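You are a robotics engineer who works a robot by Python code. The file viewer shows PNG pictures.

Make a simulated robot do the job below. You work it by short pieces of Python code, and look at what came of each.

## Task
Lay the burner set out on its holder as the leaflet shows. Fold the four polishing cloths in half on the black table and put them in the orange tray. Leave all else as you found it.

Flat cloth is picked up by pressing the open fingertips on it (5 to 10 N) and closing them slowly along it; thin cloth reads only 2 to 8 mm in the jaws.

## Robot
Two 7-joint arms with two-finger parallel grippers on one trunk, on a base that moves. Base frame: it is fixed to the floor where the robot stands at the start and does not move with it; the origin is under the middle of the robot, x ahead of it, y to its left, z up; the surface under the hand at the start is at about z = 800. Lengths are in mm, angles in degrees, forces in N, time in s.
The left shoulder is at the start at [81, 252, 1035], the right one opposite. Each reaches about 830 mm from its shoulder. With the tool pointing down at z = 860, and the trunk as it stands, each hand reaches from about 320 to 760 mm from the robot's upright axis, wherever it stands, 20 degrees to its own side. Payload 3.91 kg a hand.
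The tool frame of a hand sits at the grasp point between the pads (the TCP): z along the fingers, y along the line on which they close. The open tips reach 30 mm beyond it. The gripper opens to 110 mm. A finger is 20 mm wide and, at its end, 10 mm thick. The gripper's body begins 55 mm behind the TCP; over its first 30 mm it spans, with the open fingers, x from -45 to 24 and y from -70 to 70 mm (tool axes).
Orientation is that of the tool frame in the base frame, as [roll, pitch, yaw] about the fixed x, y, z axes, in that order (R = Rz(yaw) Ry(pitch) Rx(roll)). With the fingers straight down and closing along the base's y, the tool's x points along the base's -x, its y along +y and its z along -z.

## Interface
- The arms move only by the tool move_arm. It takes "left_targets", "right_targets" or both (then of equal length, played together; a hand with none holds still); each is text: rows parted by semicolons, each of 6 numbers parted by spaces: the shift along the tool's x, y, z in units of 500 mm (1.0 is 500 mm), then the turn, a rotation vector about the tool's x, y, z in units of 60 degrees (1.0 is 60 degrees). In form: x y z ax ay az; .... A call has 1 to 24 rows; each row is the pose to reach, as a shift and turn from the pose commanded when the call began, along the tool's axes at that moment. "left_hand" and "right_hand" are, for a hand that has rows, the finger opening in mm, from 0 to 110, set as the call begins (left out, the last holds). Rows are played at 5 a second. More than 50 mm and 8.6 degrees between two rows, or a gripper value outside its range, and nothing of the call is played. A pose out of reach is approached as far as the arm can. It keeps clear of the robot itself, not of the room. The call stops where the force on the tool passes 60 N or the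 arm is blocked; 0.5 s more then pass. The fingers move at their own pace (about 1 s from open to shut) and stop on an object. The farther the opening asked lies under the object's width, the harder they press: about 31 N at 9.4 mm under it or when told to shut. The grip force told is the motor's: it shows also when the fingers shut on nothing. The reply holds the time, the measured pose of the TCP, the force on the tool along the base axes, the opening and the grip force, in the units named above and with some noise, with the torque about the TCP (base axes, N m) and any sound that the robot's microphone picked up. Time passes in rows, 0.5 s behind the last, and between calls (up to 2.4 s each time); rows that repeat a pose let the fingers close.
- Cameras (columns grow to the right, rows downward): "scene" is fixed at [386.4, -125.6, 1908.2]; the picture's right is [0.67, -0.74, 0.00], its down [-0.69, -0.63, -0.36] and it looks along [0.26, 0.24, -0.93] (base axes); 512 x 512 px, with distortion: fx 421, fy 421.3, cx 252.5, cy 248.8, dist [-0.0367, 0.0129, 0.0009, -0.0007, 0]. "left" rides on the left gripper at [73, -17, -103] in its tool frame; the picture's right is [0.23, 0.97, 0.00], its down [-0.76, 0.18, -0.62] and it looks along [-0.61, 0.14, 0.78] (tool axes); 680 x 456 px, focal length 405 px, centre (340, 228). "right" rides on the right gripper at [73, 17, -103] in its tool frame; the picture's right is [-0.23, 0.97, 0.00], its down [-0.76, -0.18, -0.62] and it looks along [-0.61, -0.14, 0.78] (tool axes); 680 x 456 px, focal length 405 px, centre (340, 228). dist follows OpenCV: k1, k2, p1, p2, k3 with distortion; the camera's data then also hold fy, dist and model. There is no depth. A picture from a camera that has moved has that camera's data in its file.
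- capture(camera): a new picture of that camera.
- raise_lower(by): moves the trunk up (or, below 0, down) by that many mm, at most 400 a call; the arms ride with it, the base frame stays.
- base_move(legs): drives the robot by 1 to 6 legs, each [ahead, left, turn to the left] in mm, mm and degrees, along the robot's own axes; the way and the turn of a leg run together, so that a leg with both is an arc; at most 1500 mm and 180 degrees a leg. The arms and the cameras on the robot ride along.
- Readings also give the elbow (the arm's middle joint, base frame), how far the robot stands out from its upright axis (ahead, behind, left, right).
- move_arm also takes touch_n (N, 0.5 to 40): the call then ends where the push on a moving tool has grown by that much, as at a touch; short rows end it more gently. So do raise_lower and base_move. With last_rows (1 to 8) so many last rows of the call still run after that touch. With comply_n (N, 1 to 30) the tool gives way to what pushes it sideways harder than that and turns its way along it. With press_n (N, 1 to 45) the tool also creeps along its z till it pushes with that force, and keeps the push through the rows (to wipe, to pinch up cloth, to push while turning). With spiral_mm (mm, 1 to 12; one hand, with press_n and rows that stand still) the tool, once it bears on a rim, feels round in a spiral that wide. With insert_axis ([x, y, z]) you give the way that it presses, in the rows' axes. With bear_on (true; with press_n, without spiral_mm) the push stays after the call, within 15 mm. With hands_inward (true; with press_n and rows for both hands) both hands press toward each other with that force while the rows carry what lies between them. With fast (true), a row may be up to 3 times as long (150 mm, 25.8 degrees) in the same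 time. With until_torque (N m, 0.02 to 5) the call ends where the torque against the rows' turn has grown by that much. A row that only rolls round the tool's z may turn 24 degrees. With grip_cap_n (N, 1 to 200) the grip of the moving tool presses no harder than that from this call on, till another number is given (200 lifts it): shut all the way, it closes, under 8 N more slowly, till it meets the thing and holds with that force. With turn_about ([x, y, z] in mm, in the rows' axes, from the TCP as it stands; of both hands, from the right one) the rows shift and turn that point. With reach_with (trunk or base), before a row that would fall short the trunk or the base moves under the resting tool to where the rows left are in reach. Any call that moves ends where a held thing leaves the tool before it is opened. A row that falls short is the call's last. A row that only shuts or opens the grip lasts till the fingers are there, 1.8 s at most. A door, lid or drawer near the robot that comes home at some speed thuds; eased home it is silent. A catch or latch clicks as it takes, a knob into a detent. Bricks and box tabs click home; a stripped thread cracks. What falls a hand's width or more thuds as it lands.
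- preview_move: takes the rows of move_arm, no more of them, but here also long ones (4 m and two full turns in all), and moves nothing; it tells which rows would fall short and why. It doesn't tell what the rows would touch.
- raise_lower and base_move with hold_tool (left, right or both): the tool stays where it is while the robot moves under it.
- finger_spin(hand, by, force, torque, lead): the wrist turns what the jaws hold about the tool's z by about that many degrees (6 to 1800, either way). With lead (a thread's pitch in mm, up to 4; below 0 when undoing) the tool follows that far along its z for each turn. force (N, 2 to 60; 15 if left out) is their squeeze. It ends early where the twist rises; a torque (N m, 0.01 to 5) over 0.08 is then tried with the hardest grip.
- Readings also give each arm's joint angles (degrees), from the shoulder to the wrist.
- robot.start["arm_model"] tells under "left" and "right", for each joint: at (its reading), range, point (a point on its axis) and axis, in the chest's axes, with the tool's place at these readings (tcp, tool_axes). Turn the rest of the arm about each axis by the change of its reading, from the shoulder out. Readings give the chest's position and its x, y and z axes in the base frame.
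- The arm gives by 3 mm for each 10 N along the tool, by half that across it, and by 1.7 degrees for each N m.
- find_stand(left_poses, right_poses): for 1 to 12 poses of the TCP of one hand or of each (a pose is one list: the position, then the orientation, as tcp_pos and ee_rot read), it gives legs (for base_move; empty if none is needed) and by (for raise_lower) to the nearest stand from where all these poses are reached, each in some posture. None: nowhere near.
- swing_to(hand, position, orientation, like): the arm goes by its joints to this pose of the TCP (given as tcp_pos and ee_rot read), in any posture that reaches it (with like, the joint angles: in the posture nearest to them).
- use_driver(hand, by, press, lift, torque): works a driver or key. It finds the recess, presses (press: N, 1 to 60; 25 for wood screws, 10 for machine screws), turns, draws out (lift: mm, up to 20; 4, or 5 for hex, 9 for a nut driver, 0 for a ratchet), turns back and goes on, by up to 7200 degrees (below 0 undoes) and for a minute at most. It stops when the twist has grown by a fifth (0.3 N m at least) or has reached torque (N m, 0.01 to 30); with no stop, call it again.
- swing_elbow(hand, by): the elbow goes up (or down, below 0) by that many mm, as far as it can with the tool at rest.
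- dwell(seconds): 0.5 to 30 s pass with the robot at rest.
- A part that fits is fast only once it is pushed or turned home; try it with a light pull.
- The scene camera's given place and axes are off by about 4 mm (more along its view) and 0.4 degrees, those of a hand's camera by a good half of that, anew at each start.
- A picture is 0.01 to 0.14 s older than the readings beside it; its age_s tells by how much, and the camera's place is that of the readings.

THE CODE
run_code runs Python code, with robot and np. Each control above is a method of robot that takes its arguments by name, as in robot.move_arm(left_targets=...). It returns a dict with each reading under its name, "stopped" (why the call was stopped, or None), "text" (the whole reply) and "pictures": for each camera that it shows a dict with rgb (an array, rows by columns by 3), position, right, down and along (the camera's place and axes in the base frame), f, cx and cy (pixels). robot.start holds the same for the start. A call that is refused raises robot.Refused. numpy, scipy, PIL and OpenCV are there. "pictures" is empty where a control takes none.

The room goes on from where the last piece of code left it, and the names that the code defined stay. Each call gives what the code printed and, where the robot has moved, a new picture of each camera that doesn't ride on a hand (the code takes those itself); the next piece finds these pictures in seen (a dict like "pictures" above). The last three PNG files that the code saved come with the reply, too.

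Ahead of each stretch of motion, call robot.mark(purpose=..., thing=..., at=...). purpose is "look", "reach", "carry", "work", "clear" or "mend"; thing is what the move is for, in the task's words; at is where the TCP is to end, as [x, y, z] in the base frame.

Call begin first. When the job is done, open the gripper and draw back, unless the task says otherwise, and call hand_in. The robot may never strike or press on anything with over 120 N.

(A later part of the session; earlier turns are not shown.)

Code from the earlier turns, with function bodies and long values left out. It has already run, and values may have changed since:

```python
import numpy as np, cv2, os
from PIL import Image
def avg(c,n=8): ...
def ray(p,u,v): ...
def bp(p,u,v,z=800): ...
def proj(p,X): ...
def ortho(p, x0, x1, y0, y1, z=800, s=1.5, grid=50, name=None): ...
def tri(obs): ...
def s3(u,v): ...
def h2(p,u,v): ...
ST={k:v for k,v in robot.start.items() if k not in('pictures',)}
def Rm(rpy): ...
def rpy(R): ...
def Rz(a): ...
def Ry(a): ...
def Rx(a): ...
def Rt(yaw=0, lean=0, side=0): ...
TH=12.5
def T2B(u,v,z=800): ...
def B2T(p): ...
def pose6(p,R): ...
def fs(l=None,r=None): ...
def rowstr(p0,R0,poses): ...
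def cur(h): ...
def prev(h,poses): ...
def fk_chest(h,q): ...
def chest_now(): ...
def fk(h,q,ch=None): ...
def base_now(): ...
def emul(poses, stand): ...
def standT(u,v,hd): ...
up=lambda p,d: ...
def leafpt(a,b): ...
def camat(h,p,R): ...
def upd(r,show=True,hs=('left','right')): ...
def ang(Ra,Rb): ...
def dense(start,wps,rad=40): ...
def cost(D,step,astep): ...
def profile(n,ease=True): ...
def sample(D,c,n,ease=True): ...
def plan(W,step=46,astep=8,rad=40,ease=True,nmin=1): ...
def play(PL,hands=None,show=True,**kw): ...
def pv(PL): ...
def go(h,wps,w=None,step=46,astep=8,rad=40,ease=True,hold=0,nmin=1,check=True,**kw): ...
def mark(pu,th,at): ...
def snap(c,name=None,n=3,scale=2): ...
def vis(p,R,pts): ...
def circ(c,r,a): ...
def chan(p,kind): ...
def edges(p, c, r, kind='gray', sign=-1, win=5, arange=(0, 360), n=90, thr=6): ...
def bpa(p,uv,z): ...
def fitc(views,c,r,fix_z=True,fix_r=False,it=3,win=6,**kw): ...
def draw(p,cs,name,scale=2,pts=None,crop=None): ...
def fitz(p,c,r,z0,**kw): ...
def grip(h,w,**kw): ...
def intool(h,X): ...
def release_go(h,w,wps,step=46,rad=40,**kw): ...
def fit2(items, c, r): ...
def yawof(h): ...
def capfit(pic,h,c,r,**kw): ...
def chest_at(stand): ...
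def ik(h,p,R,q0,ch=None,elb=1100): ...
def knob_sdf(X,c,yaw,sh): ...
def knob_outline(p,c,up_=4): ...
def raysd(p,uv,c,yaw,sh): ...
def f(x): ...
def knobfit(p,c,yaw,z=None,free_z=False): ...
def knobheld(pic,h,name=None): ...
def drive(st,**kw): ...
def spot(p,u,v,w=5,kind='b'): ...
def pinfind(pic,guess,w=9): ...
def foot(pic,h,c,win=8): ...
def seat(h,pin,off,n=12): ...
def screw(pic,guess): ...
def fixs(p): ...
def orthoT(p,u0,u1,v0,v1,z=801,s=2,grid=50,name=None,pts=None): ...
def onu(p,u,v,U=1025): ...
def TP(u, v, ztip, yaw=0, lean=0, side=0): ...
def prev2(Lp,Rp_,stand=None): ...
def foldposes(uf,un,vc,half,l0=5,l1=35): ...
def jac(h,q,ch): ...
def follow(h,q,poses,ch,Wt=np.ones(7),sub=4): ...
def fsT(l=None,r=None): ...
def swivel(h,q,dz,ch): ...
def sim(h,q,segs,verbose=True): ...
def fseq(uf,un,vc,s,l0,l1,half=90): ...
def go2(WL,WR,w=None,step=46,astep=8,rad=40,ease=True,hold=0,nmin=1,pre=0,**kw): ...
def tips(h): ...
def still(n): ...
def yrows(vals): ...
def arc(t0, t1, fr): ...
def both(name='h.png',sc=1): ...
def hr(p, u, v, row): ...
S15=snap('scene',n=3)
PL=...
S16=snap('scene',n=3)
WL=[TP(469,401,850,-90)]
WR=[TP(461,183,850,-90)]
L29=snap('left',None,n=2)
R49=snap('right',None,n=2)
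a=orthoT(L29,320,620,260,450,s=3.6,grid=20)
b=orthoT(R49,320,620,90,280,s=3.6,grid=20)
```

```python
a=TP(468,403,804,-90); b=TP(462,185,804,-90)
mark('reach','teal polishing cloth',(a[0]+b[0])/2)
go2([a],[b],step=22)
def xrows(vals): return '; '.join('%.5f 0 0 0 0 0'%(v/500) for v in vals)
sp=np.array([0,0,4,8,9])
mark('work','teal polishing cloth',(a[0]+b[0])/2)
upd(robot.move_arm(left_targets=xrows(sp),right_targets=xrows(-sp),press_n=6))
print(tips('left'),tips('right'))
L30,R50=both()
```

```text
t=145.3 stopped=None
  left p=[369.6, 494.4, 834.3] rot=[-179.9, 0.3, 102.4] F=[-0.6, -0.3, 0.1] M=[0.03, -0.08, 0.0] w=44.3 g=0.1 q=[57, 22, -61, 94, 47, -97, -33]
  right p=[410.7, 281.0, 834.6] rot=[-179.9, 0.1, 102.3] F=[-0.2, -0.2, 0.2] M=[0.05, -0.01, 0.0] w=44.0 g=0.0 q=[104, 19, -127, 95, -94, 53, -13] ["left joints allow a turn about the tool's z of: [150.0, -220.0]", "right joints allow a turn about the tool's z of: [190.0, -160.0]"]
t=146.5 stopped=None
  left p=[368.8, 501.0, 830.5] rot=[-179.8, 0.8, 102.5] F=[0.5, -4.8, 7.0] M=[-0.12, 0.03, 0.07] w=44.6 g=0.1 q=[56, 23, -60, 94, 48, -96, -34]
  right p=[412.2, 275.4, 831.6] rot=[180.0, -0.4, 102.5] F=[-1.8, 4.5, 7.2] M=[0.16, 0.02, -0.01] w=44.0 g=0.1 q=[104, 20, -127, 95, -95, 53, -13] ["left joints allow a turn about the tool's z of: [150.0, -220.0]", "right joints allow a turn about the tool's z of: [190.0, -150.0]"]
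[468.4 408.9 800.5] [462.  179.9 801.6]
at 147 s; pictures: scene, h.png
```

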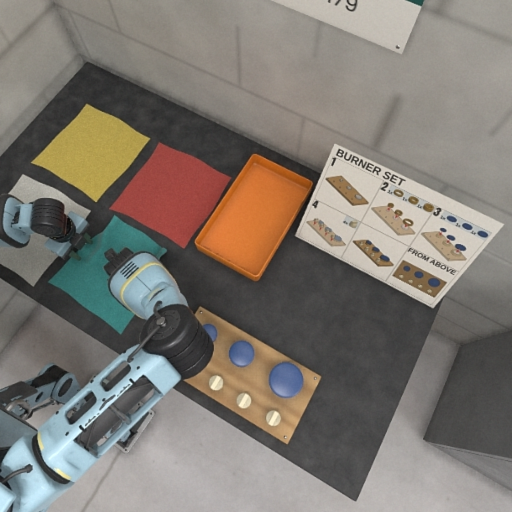

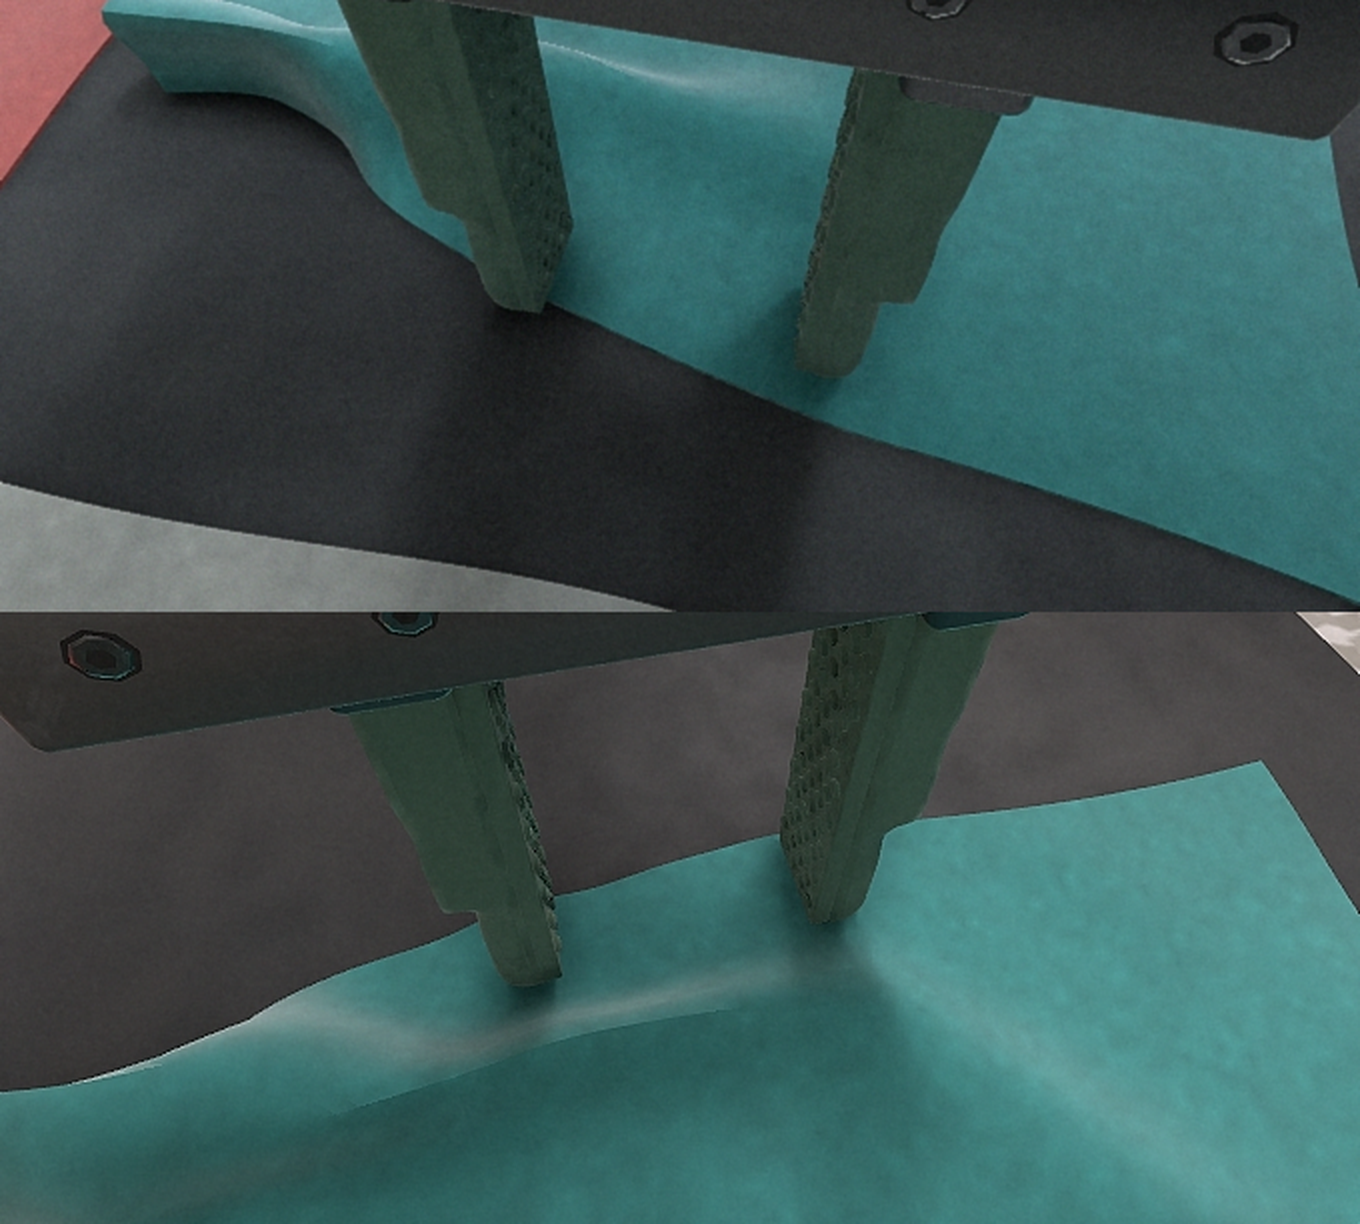

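```python
upd(robot.move_arm(left_targets=still(6),right_targets=still(6),left_hand=0,right_hand=0,press_n=7,grip_cap_n=30))
print(tips('left'),tips('right'))
L31,R51=both()
```

```text
t=153.2 stopped=None
  left p=[369.2, 502.8, 830.6] rot=[179.9, 0.4, 102.6] F=[-0.5, -1.2, 7.9] M=[-0.03, -0.05, 0.02] w=3.7 g=4.8 q=[56, 24, -60, 94, 47, -96, -34]
  right p=[413.7, 272.7, 831.6] rot=[179.8, -0.2, 102.7] F=[0.4, 0.1, 6.5] M=[0.01, -0.01, 0.01] w=2.8 g=9.5 q=[104, 21, -127, 95, -95, 53, -14] ["left joints allow a turn about the tool's z of: [150.0, -220.0]", "right joints allow a turn about the tool's z of: [190.0, -150.0]"]
[469.3 410.8 800.6] [463.  176.8 801.6]
at 153 s; pictures: scene, h.png
```

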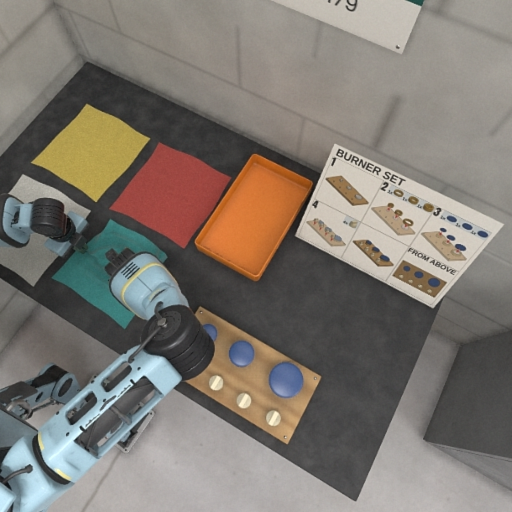

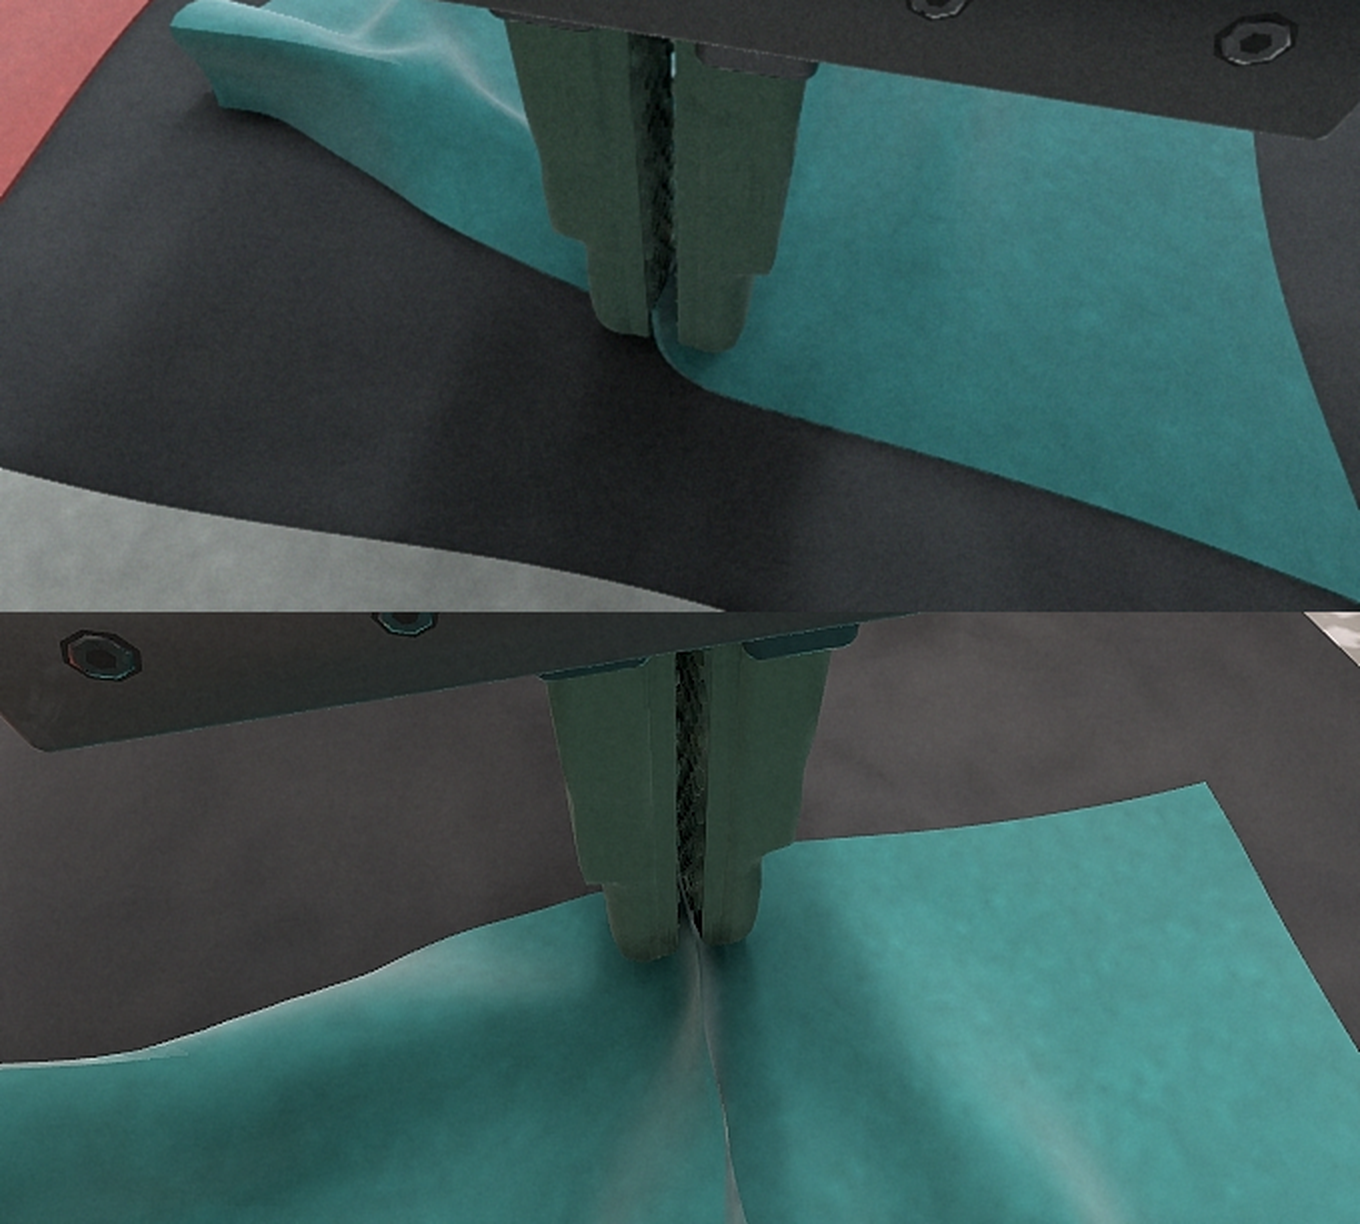

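```python
print({k:v for k,v in ST.items() if k not in('text','pictures')})
both()
```

```text
{'stopped': None, 't': 153.2, 'left_tcp_pos': [369.2, 502.8, 830.6], 'left_ee_rot': [179.9, 0.4, 102.6], 'left_force': [-0.5, -1.2, 7.9], 'left_moment': [-0.03, -0.05, 0.02], 'left_width': 3.7, 'left_grip_force': 4.8, 'left_joint angles': [56.4, 23.5, -60.5, 93.6, 47.4, -96.1, -34.2], 'left_elbow': [129.9, 699.0, 1006.3], 'right_tcp_pos': [413.7, 272.7, 831.6], 'right_ee_rot': [179.8, -0.2, 102.7], 'right_force': [0.4, 0.1, 6.5], 'right_moment': [0.01, -0.01, 0.01], 'right_width': 2.8, 'right_grip_force': 9.5, 'right_joint angles': [103.8, 20.7, -127.1, 95.2, -94.9, 52.7, -13.7], 'right_elbow': [378.9, 29.2, 1208.0], 'trunk travel left (down, up)': [-484.0, 31.0], 'robot x, y, heading': [-40.9, 292.6, 12.4], 'stands out': [500.0, 280.0, 440.0, 420.0], 'chest position': [-27.7, 293.8, 1235.3], 'chest axes': [[0.9452, 0.2113, -0.2489], [-0.2181, 0.9759, 0.0001], [0.2429, 0.0542, 0.9685]], 'arm_model': {'left': {'at': [23.22, 113.88, 30.44, 106.47, 118.57, -100.06, 27.56], 'range': [[-66.0, 170.0], [-23.0, 147.0], [-147.0, 147.0], [2.0, 144.0], [-164.0, 164.0], [-115.0, 115.0], [-172.0, 172.0]], 'point': [[20.0, 182.0, 0.0], [20.0, 252.0, 0.0], [4.1, 343.3, 37.1], [-14.8, 550.2, 146.8], [47.7, 529.9, 225.8], [179.3, 434.7, 357.1], [209.6, 434.4, 311.3]], 'axis': [[0.0, -1.0, 0.0], [0.919, 0.0, 0.3943], [0.1596, -0.9144, -0.3721], [0.7764, 0.3491, -0.5248], [-0.63, 0.4559, -0.6287], [-0.3887, -0.8859, -0.253], [-0.5519, 0.004, 0.8339]], 'slides': [False, False, False, False, False, False, False], 'tcp': [284.2, 433.9, 198.7], 'tool_axes': [[-0.8339, 0.0013, -0.5519], [0.0033, 1.0, -0.0026], [0.5519, -0.004, -0.8339]]}, 'right': {'at': [142.16, 5.99, -87.27, 78.6, -72.98, 98.31, -105.44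], 'range': [[-66.0, 170.0], [-23.0, 147.0], [-147.0, 147.0], [2.0, 144.0], [-164.0, 164.0], [-115.0, 115.0], [-172.0, 172.0]], 'point': [[20.0, -182.0, 0.0], [20.0, -252.0, 0.0], [80.9, -262.4, 78.4], [223.8, -256.9, 264.7], [256.0, -172.2, 313.2], [286.6, 26.9, 368.5], [317.2, 26.5, 322.8]], 'axis': [[0.0, -1.0, 0.0], [0.7897, 0.0, -0.6134], [0.6101, -0.1044, 0.7854], [-0.7919, -0.0473, 0.6088], [0.1465, 0.9532, 0.2646], [-0.7987, 0.2718, -0.5369], [0.5563, -0.0065, -0.8309]], 'slides': [False, False, False, False, False, False, False], 'tcp': [392.3, 25.7, 210.6], 'tool_axes': [[-0.8309, 0.0058, -0.5564], [0.0084, 1.0, -0.0022], [0.5563, -0.0065, -0.8309]]}}, "right joints allow a turn about the tool's z of": [190.0, -150.0], 'left_mean force': [0.16, -0.9, 7.32], 'right_mean force': [0.21, 0.05, 6.87], 'stopped in row 5 (right hand)': "the force on the tool changed by as much as was asked; the commanded pose now lies on the row's line, as far along as the tool got", 'stopped in row 4 (right hand)': "the force on the tool changed by as much as was asked; the commanded pose now lies on the row's line, as far along as the tool got", "left joints allow a turn about the tool's z of": [150.0, -220.0], 'stopped in row 6 (left hand)': "the force on the tool changed by as much as was asked; the commanded pose now lies on the row's line, as far along as the tool got", 'stopped in row 7 (right hand)': "the force on the tool changed by as much as was asked; the commanded pose now lies on the row's line, as far along as the tool got", 'stopped in row 7 (left hand)': "the force on the tool changed by as much as was asked; the commanded pose now lies on the row's line, as far along as the tool got"}
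at 153 s; pictures: h.png
```

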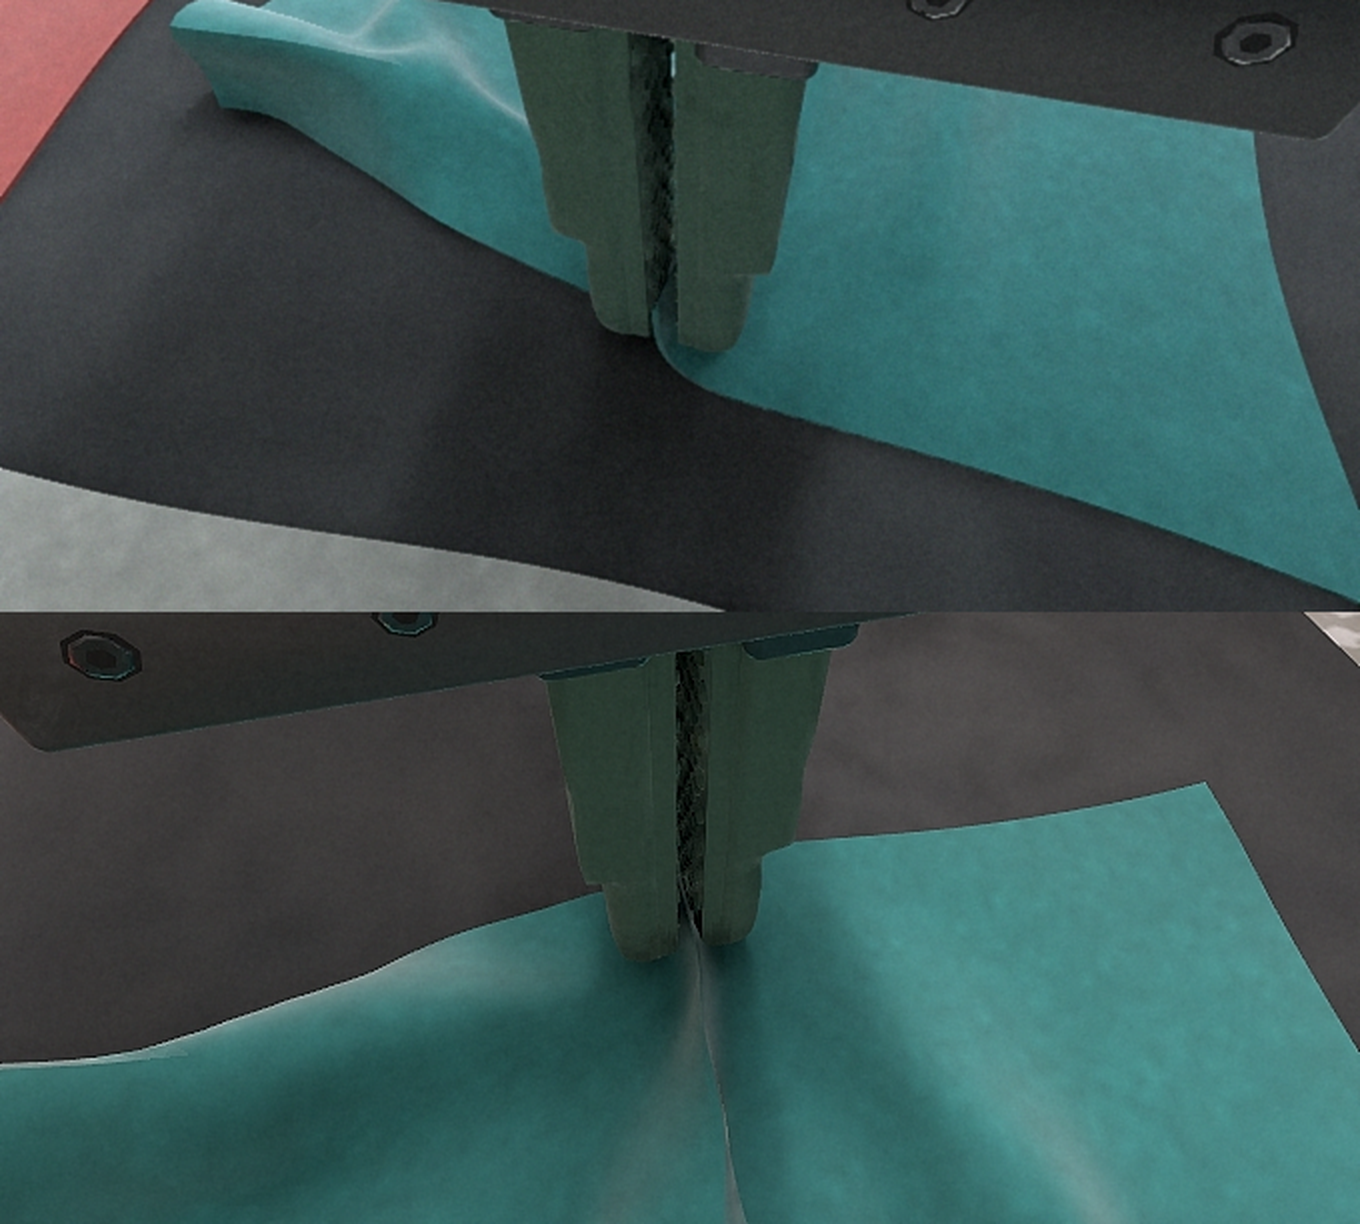

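```python
tl=tips('left'); tr=tips('right'); print(tl,tr)
mark('work','teal polishing cloth',T2B(466,410,870))
r=upd(robot.move_arm(left_targets=still(2)+'; 0 0 -0.02 0 0 0; 0 0 -0.05 0 0 0; 0 0 -0.085 0 0 0',right_targets=still(2)+'; 0 0 -0.02 0 0 0; 0 0 -0.05 0 0 0; 0 0 -0.085 0 0 0',left_hand=0.,right_hand=0.,grip_cap_n=30))
print(tips('left'),tips('right'),ST['left_width'],ST['right_width'],ST['left_grip_force'],ST['right_grip_force'],r['stopped'])
both()
```

```text
[469.3 410.8 800.6] [463.  176.8 801.6]
t=154.8 stopped=None
  left p=[368.5, 503.6, 870.1] rot=[-179.9, 0.3, 102.6] F=[-0.4, 0.0, 0.0] M=[-0.02, -0.03, -0.02] w=2.5 g=31.0 q=[59, 24, -59, 98, 50, -102, -32]
  right p=[413.1, 271.6, 871.4] rot=[180.0, -0.3, 102.6] F=[-0.2, -0.2, 0.1] M=[0.05, -0.01, 0.0] w=2.5 g=8.9 q=[108, 23, -125, 100, -92, 56, -14] ["left joints allow a turn about the tool's z of: [150.0, -220.0]", "right joints allow a turn about the tool's z of: [180.0, -150.0]"]
[468.7 411.7 840.1] [462.1 175.9 841.4] 2.5 2.5 31.0 8.9 None
at 155 s; pictures: scene, h.png
```

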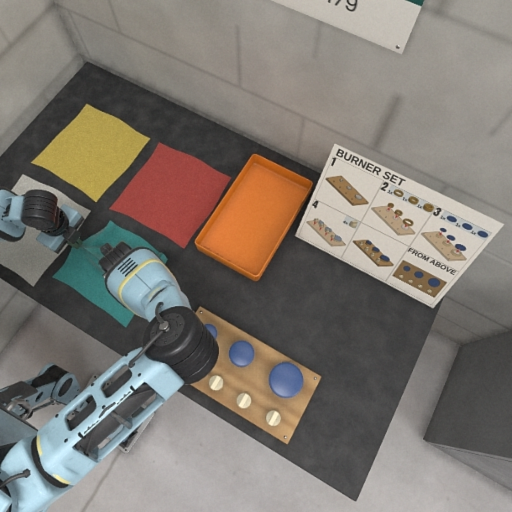

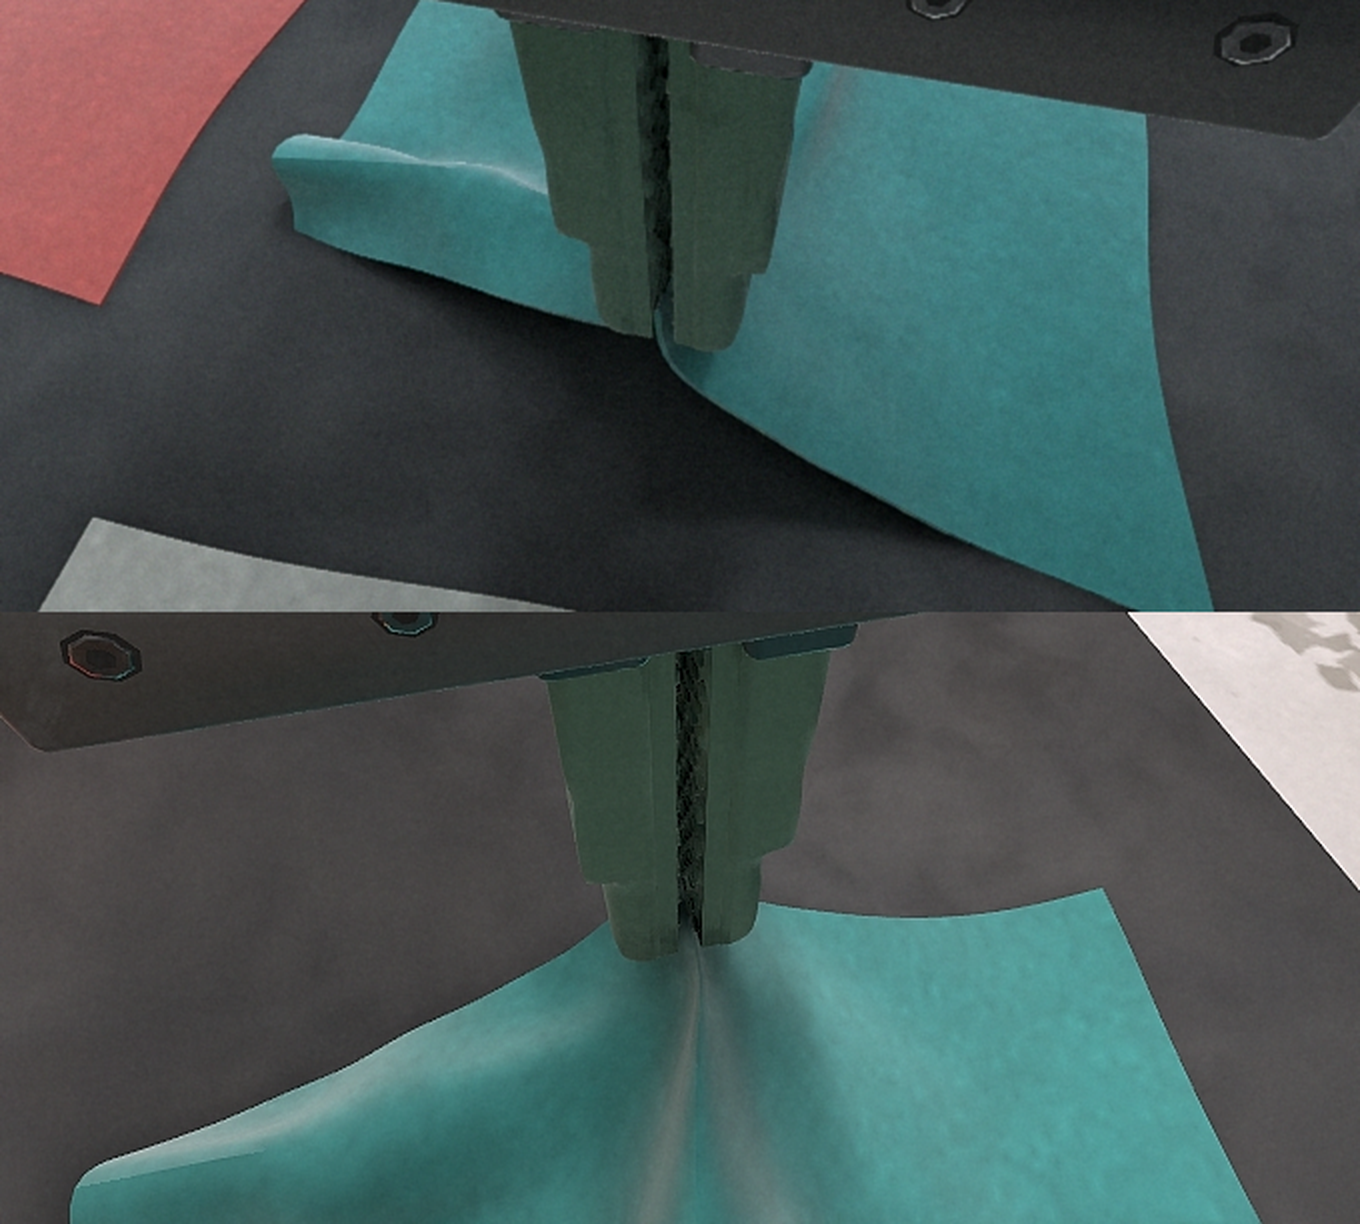

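```python
mark('work','teal polishing cloth',T2B(466,410,990))
r=go2([TP(468,411,960,-90)],[TP(463,177,960,-90)],step=30,hold=1,grip_cap_n=200)
print(tips('left'),tips('right'),ST['left_width'],ST['right_width'],ST['left_grip_force'],ST['right_grip_force'],r['stopped'])
a,b=both()
Image.fromarray(np.vstack([a['rgb'][::-1,::-1],b['rgb'][::-1,::-1]])).save('h2.png')
```

```text
t=156.7 stopped=None
  left p=[368.0, 502.3, 989.2] rot=[-179.8, 0.2, 102.6] F=[-0.4, -0.1, -0.1] M=[0.01, -0.02, -0.01] w=2.5 g=31.2 q=[82, 30, -71, 105, 73, -102, -20]
  right p=[413.6, 273.9, 989.3] rot=[-179.9, 0.3, 102.5] F=[-0.2, 0.0, 0.1] M=[0.02, -0.02, 0.02] w=2.5 g=9.5 q=[120, 27, -119, 106, -82, 66, -16] ["left joints allow a turn about the tool's z of: [150.0, -190.0]", "right joints allow a turn about the tool's z of: [200.0, -150.0]"]
[467.9 410.6 959.2] [463.  177.7 959.3] 2.5 2.5 31.2 9.5 None
at 157 s; pictures: scene, h.png, h2.png
```

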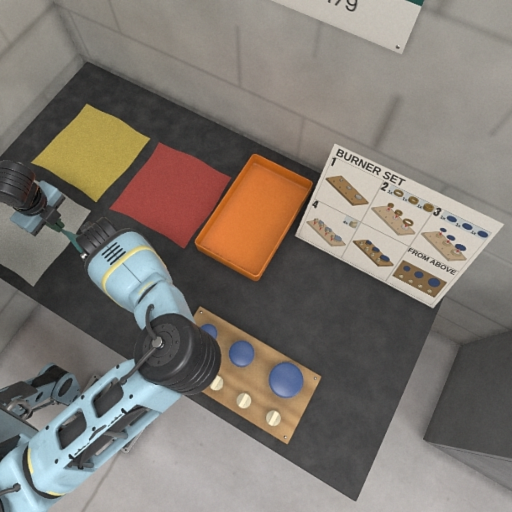

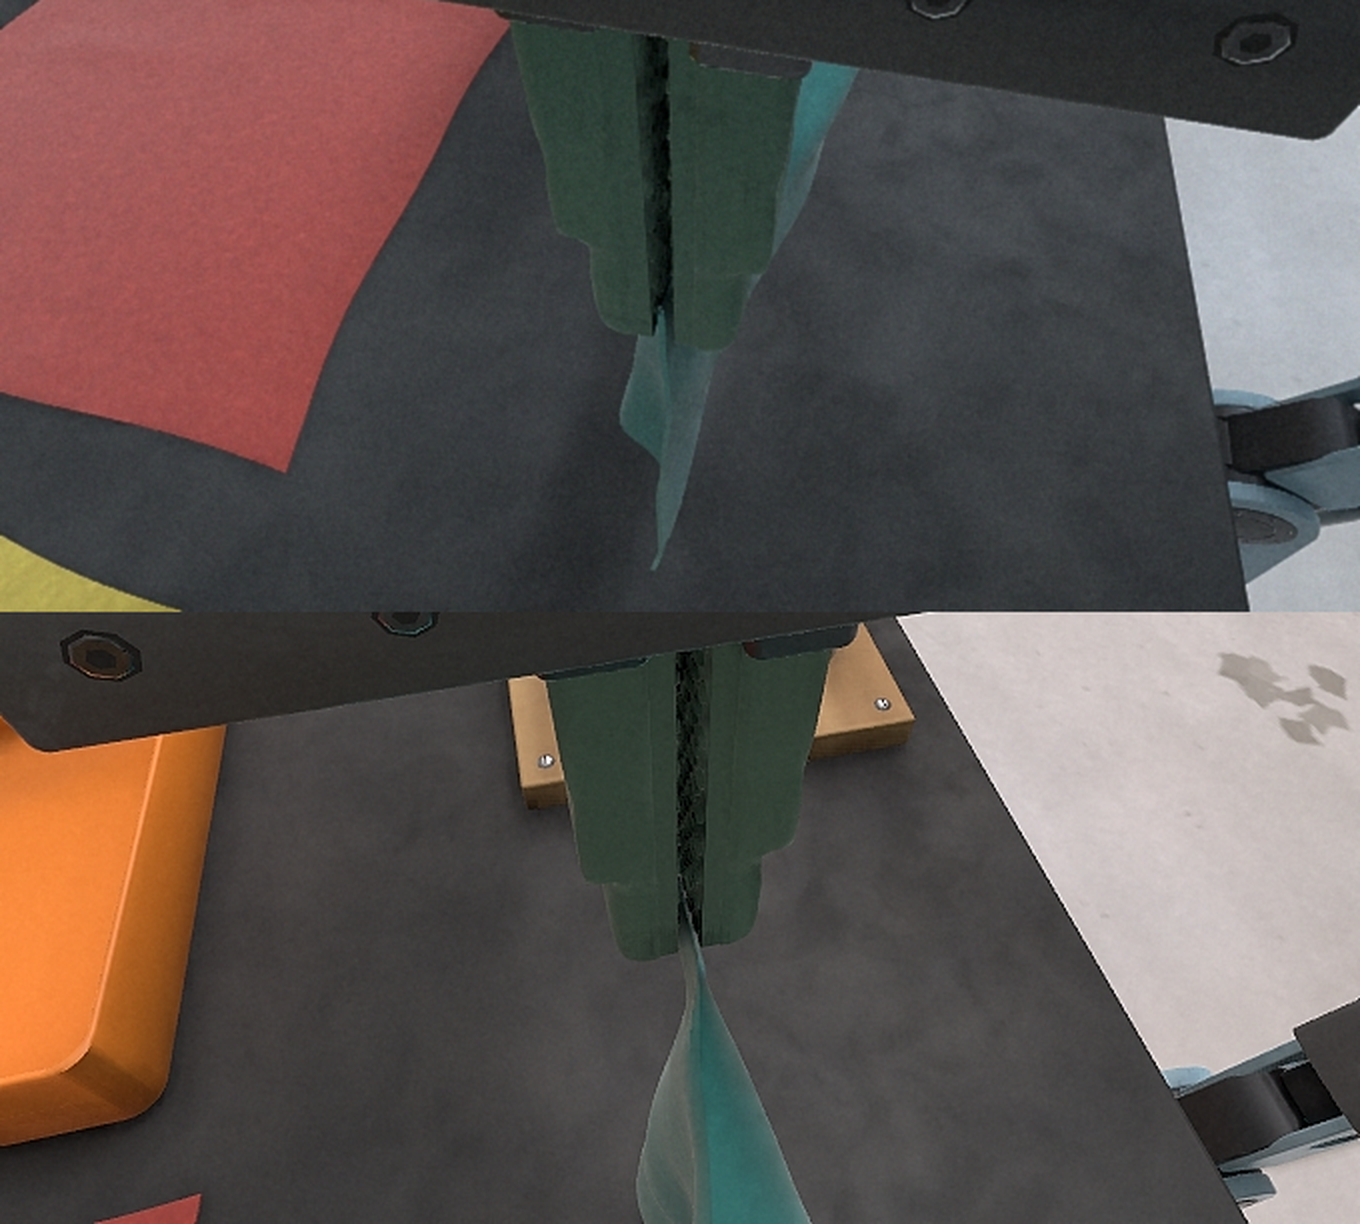

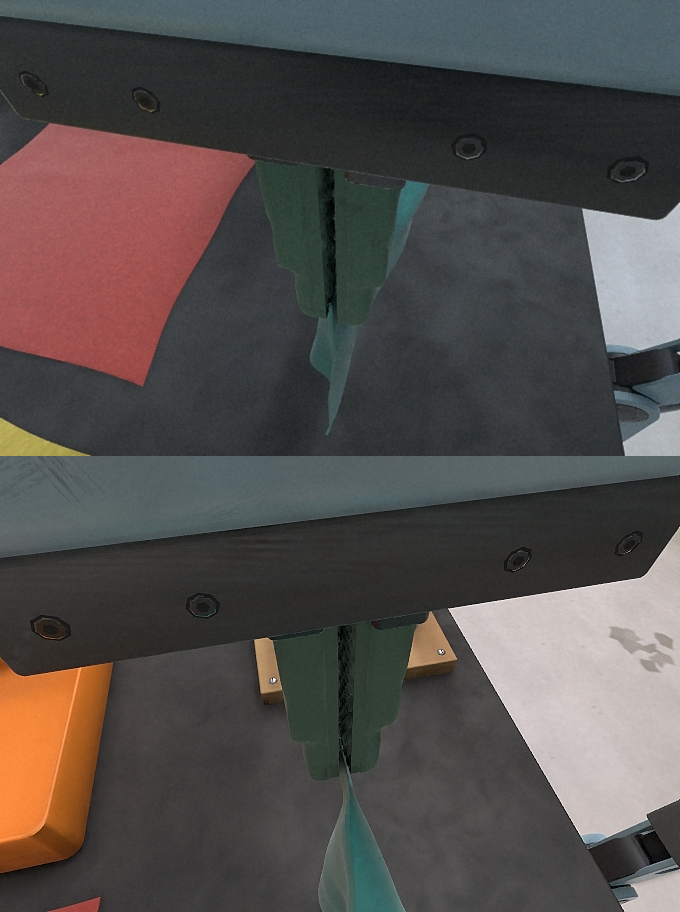

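```python
a=snap('left',None,n=4); b=snap('right',None,n=4)
A=a['rgb'][::-1,::-1]; B=b['rgb'][::-1,::-1]
def gam(x,g=0.6): return (255*(x/255.)**g).astype(np.uint8)
Image.fromarray(gam(np.hstack([A[280:456,280:400],B[280:456,290:410]]))).resize((240*6,176*6),Image.BICUBIC).save('z.png')
def onu(p,px,py,u):
    # upright picture coords
    x=679-px; y=455-py
    d=np.array(p['along'])+np.array(p['right'])*(x-p['cx'])/p['f']+np.array(p['down'])*(y-p['cy'])/p['f']
    o=Rz(-TH)@np.array(p['position']); d=Rz(-TH)@d
    t=(u-o[0])/d[0]; return (o+t*d).round(1)
def ray(p,px,py):
    x=679-px; y=455-py
    d=np.array(p['along'])+np.array(p['right'])*(x-p['cx'])/p['f']+np.array(p['down'])*(y-p['cy'])/p['f']
    return Rz(-TH)@np.array(p['position']),Rz(-TH)@d
def onv(p,px,py,v):
    o,d=ray(p,px,py); return (o+(v-o[1])/d[1]*d).round(1)
def onz(p,px,py,z):
    o,d=ray(p,px,py); return (o+(z-o[2])/d[2]*d).round(1)
for z in (820,835,850,870): print(z,onz(a,327,435,z),onz(a,310,360,z),onz(a,330,380,z))
print(ray(a,327,435))
s=snap('scene',None,n=4); Image.fromarray(s['rgb'][170:330,0:160]).resize((960,960),Image.BICUBIC).save('s.png')
```

```text
820 [470.  431.2 820. ] [492.6 389.  820. ] [476.2 398.9 820. ]
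835 [468.9 434.1 835. ] [490.3 394.3 835. ] [474.7 403.6 835. ]
850 [467.9 437.  850. ] [487.9 399.5 850. ] [473.3 408.3 850. ]
870 [466.4 440.9 870. ] [484.8 406.5 870. ] [471.4 414.6 870. ]
(array([ 450.60335757,  483.84053587, 1090.7       ]), array([ 0.07897252, -0.21412391, -1.10126107]))
at 157 s; pictures: z.png, s.png
```

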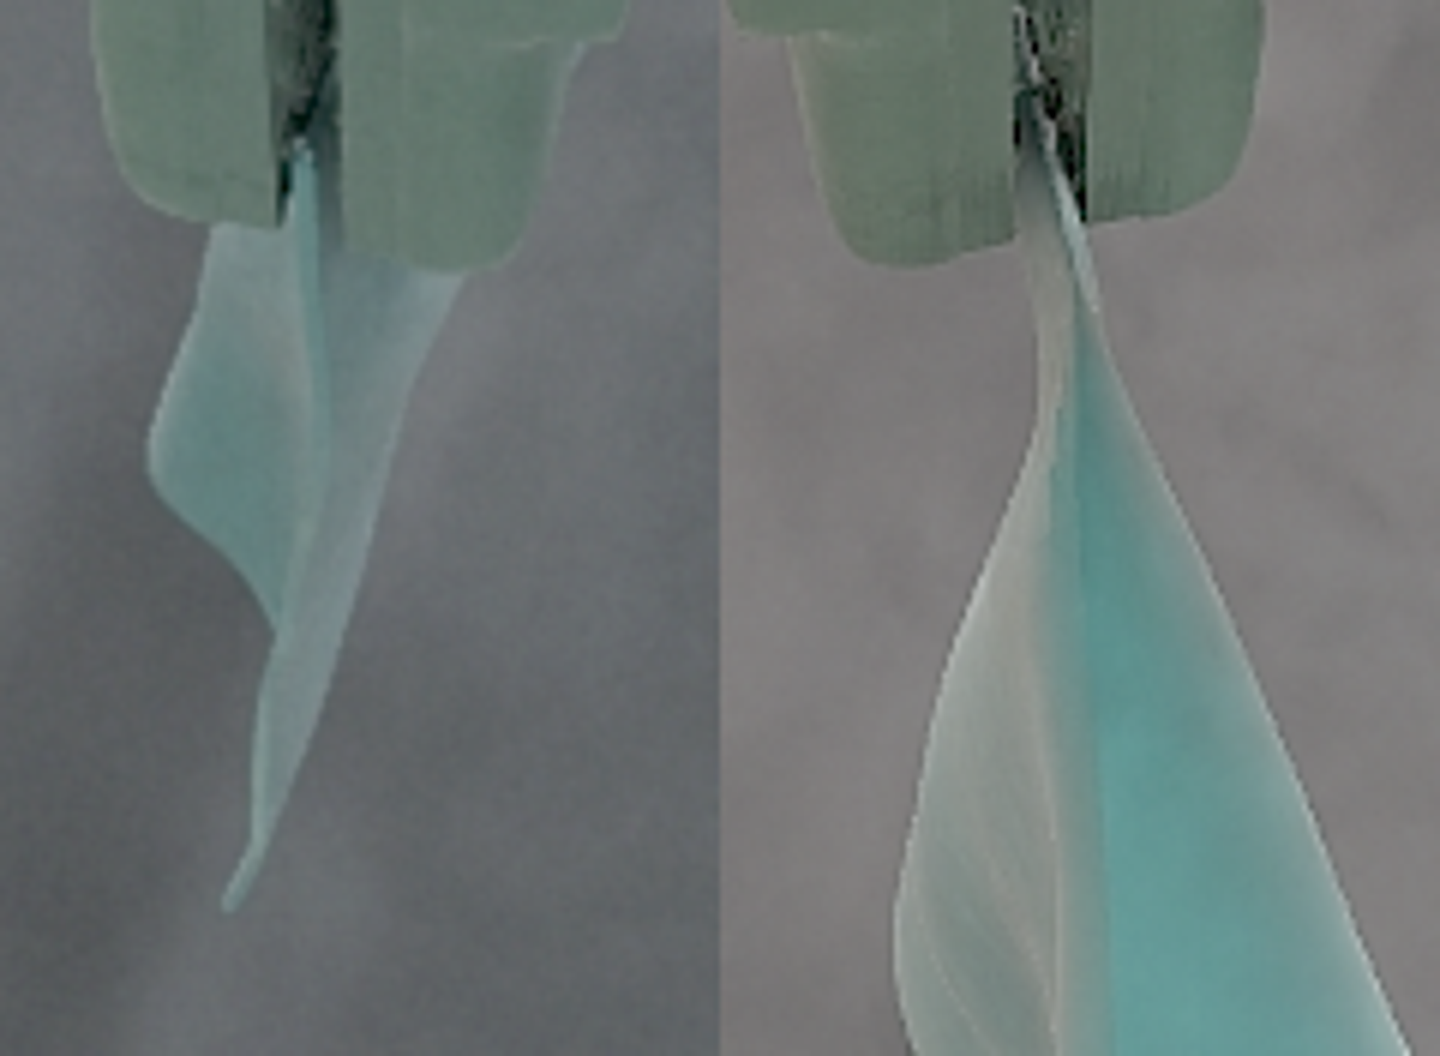

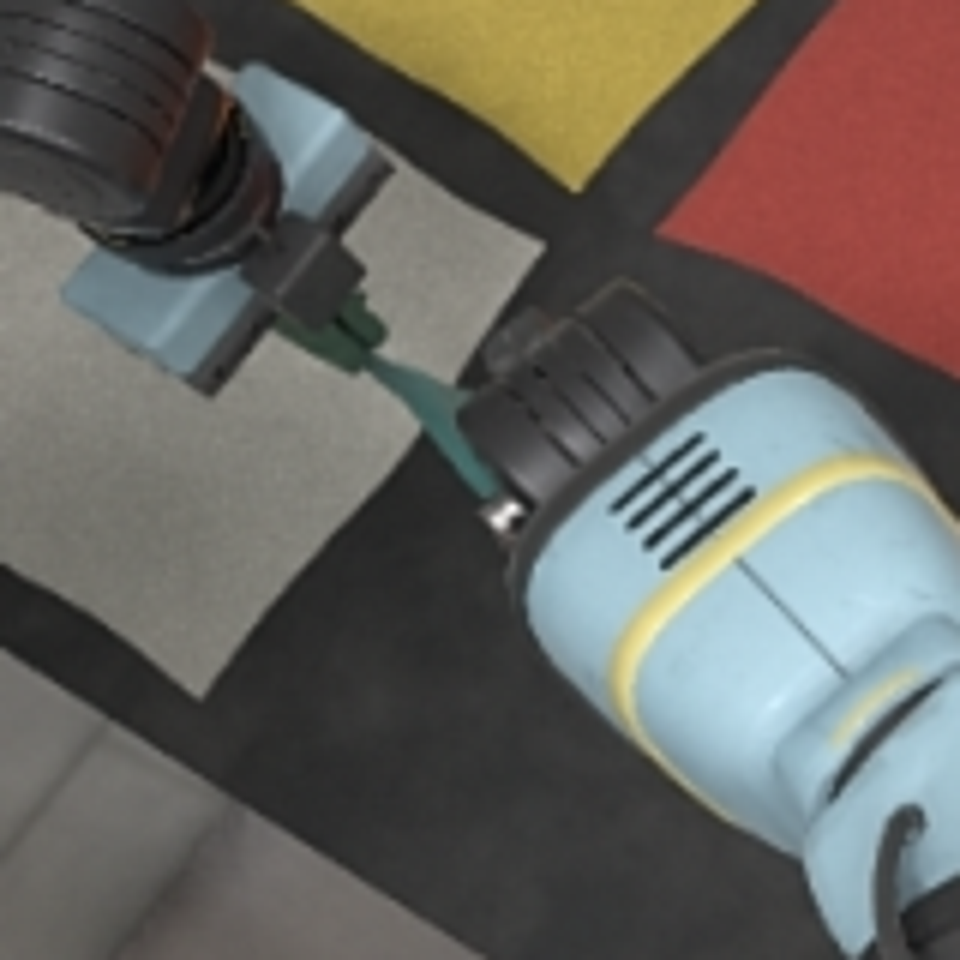

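```python
path=[(500,946),(455,917),(352,813),(343,807)]
WL=[TP(u+2,413,z,-90) for u,z in path]; WR=[TP(u-2,175,z+0.5,-90) for u,z in path]
PL=plan({'left':WL,'right':WR},22,8,25,True,1); print(len(PL['left']),pv(PL))
for h in ('left','right'):
    o=sim(h,ST[h+'_joint angles'],[('x',base_now() if False else None,[])],False) if False else None
ch=chest_now()
for h,W in (('left',WL),('right',WR)):
    for q_,el,e in follow(h,np.array(ST[h+'_joint angles']),W,ch): print(h,q_.round(),B2T(el).round(),round(e,1))
```

```text
12 every row is in reach
left [ 83.  28. -72.  97.  72. -99. -26.] [ 345.  676. 1125.] 0.0
left [ 78.  31. -74. 106.  69. -98. -19.] [ 329.  692. 1105.] 0.0
left [ 65.  35. -83. 118.  54. -90.  -9.] [ 280.  712. 1048.] 0.0
left [ 64.  35. -84. 119.  53. -90.  -8.] [ 277.  714. 1044.] 0.0
right [ 118.   25. -119.   98.  -81.   66.  -22.] [ 365.  -76. 1288.] 0.0
right [ 117.   26. -122.  107.  -87.   62.  -13.] [ 363.  -83. 1280.] 0.0
right [ 106.   24. -130.  119. -111.   55.   12.] [ 371.  -72. 1218.] 0.0
right [ 105.   23. -131.  120. -113.   55.   14.] [ 372.  -70. 1212.] 0.0
at 157 s; pictures: scene
```

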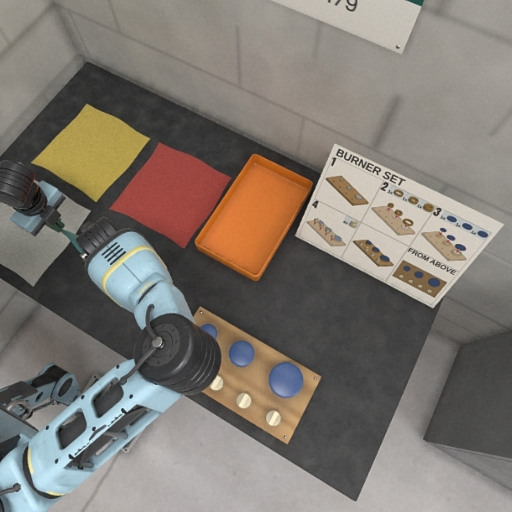

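```python
mark('work','teal polishing cloth',T2B(345,413,837))
r=go2(WL,WR,step=20,rad=25)
print(tips('left'),tips('right'),ST['left_width'],ST['right_width'],ST['left_grip_force'],ST['right_grip_force'],r['stopped'])
a,b=both()
s=snap('scene',None,n=3); orthoT(s,280,640,80,480,z=803,s=2,name='s.png')
```

```text
t=160.8 stopped=None
  left p=[247.5, 477.4, 838.8] rot=[179.7, 0.3, 102.5] F=[0.1, -2.6, 4.8] M=[-0.12, -0.06, 0.0] w=2.5 g=30.6 q=[63, 36, -83, 119, 52, -90, -9]
  right p=[294.5, 244.8, 837.8] rot=[179.9, -0.1, 102.7] F=[0.1, 0.1, 0.4] M=[0.02, -0.04, 0.0] w=2.8 g=9.5 q=[102, 25, -128, 120, -114, 58, 12] ["left joints allow a turn about the tool's z of: [190.0, -210.0]", "right joints allow a turn about the tool's z of: [210.0, -190.0]"]
[345.1 412.4 808.8] [340.6 175.3 807.8] 2.5 2.8 30.6 9.5 None
at 161 s; pictures: scene, h.png, s.png
```

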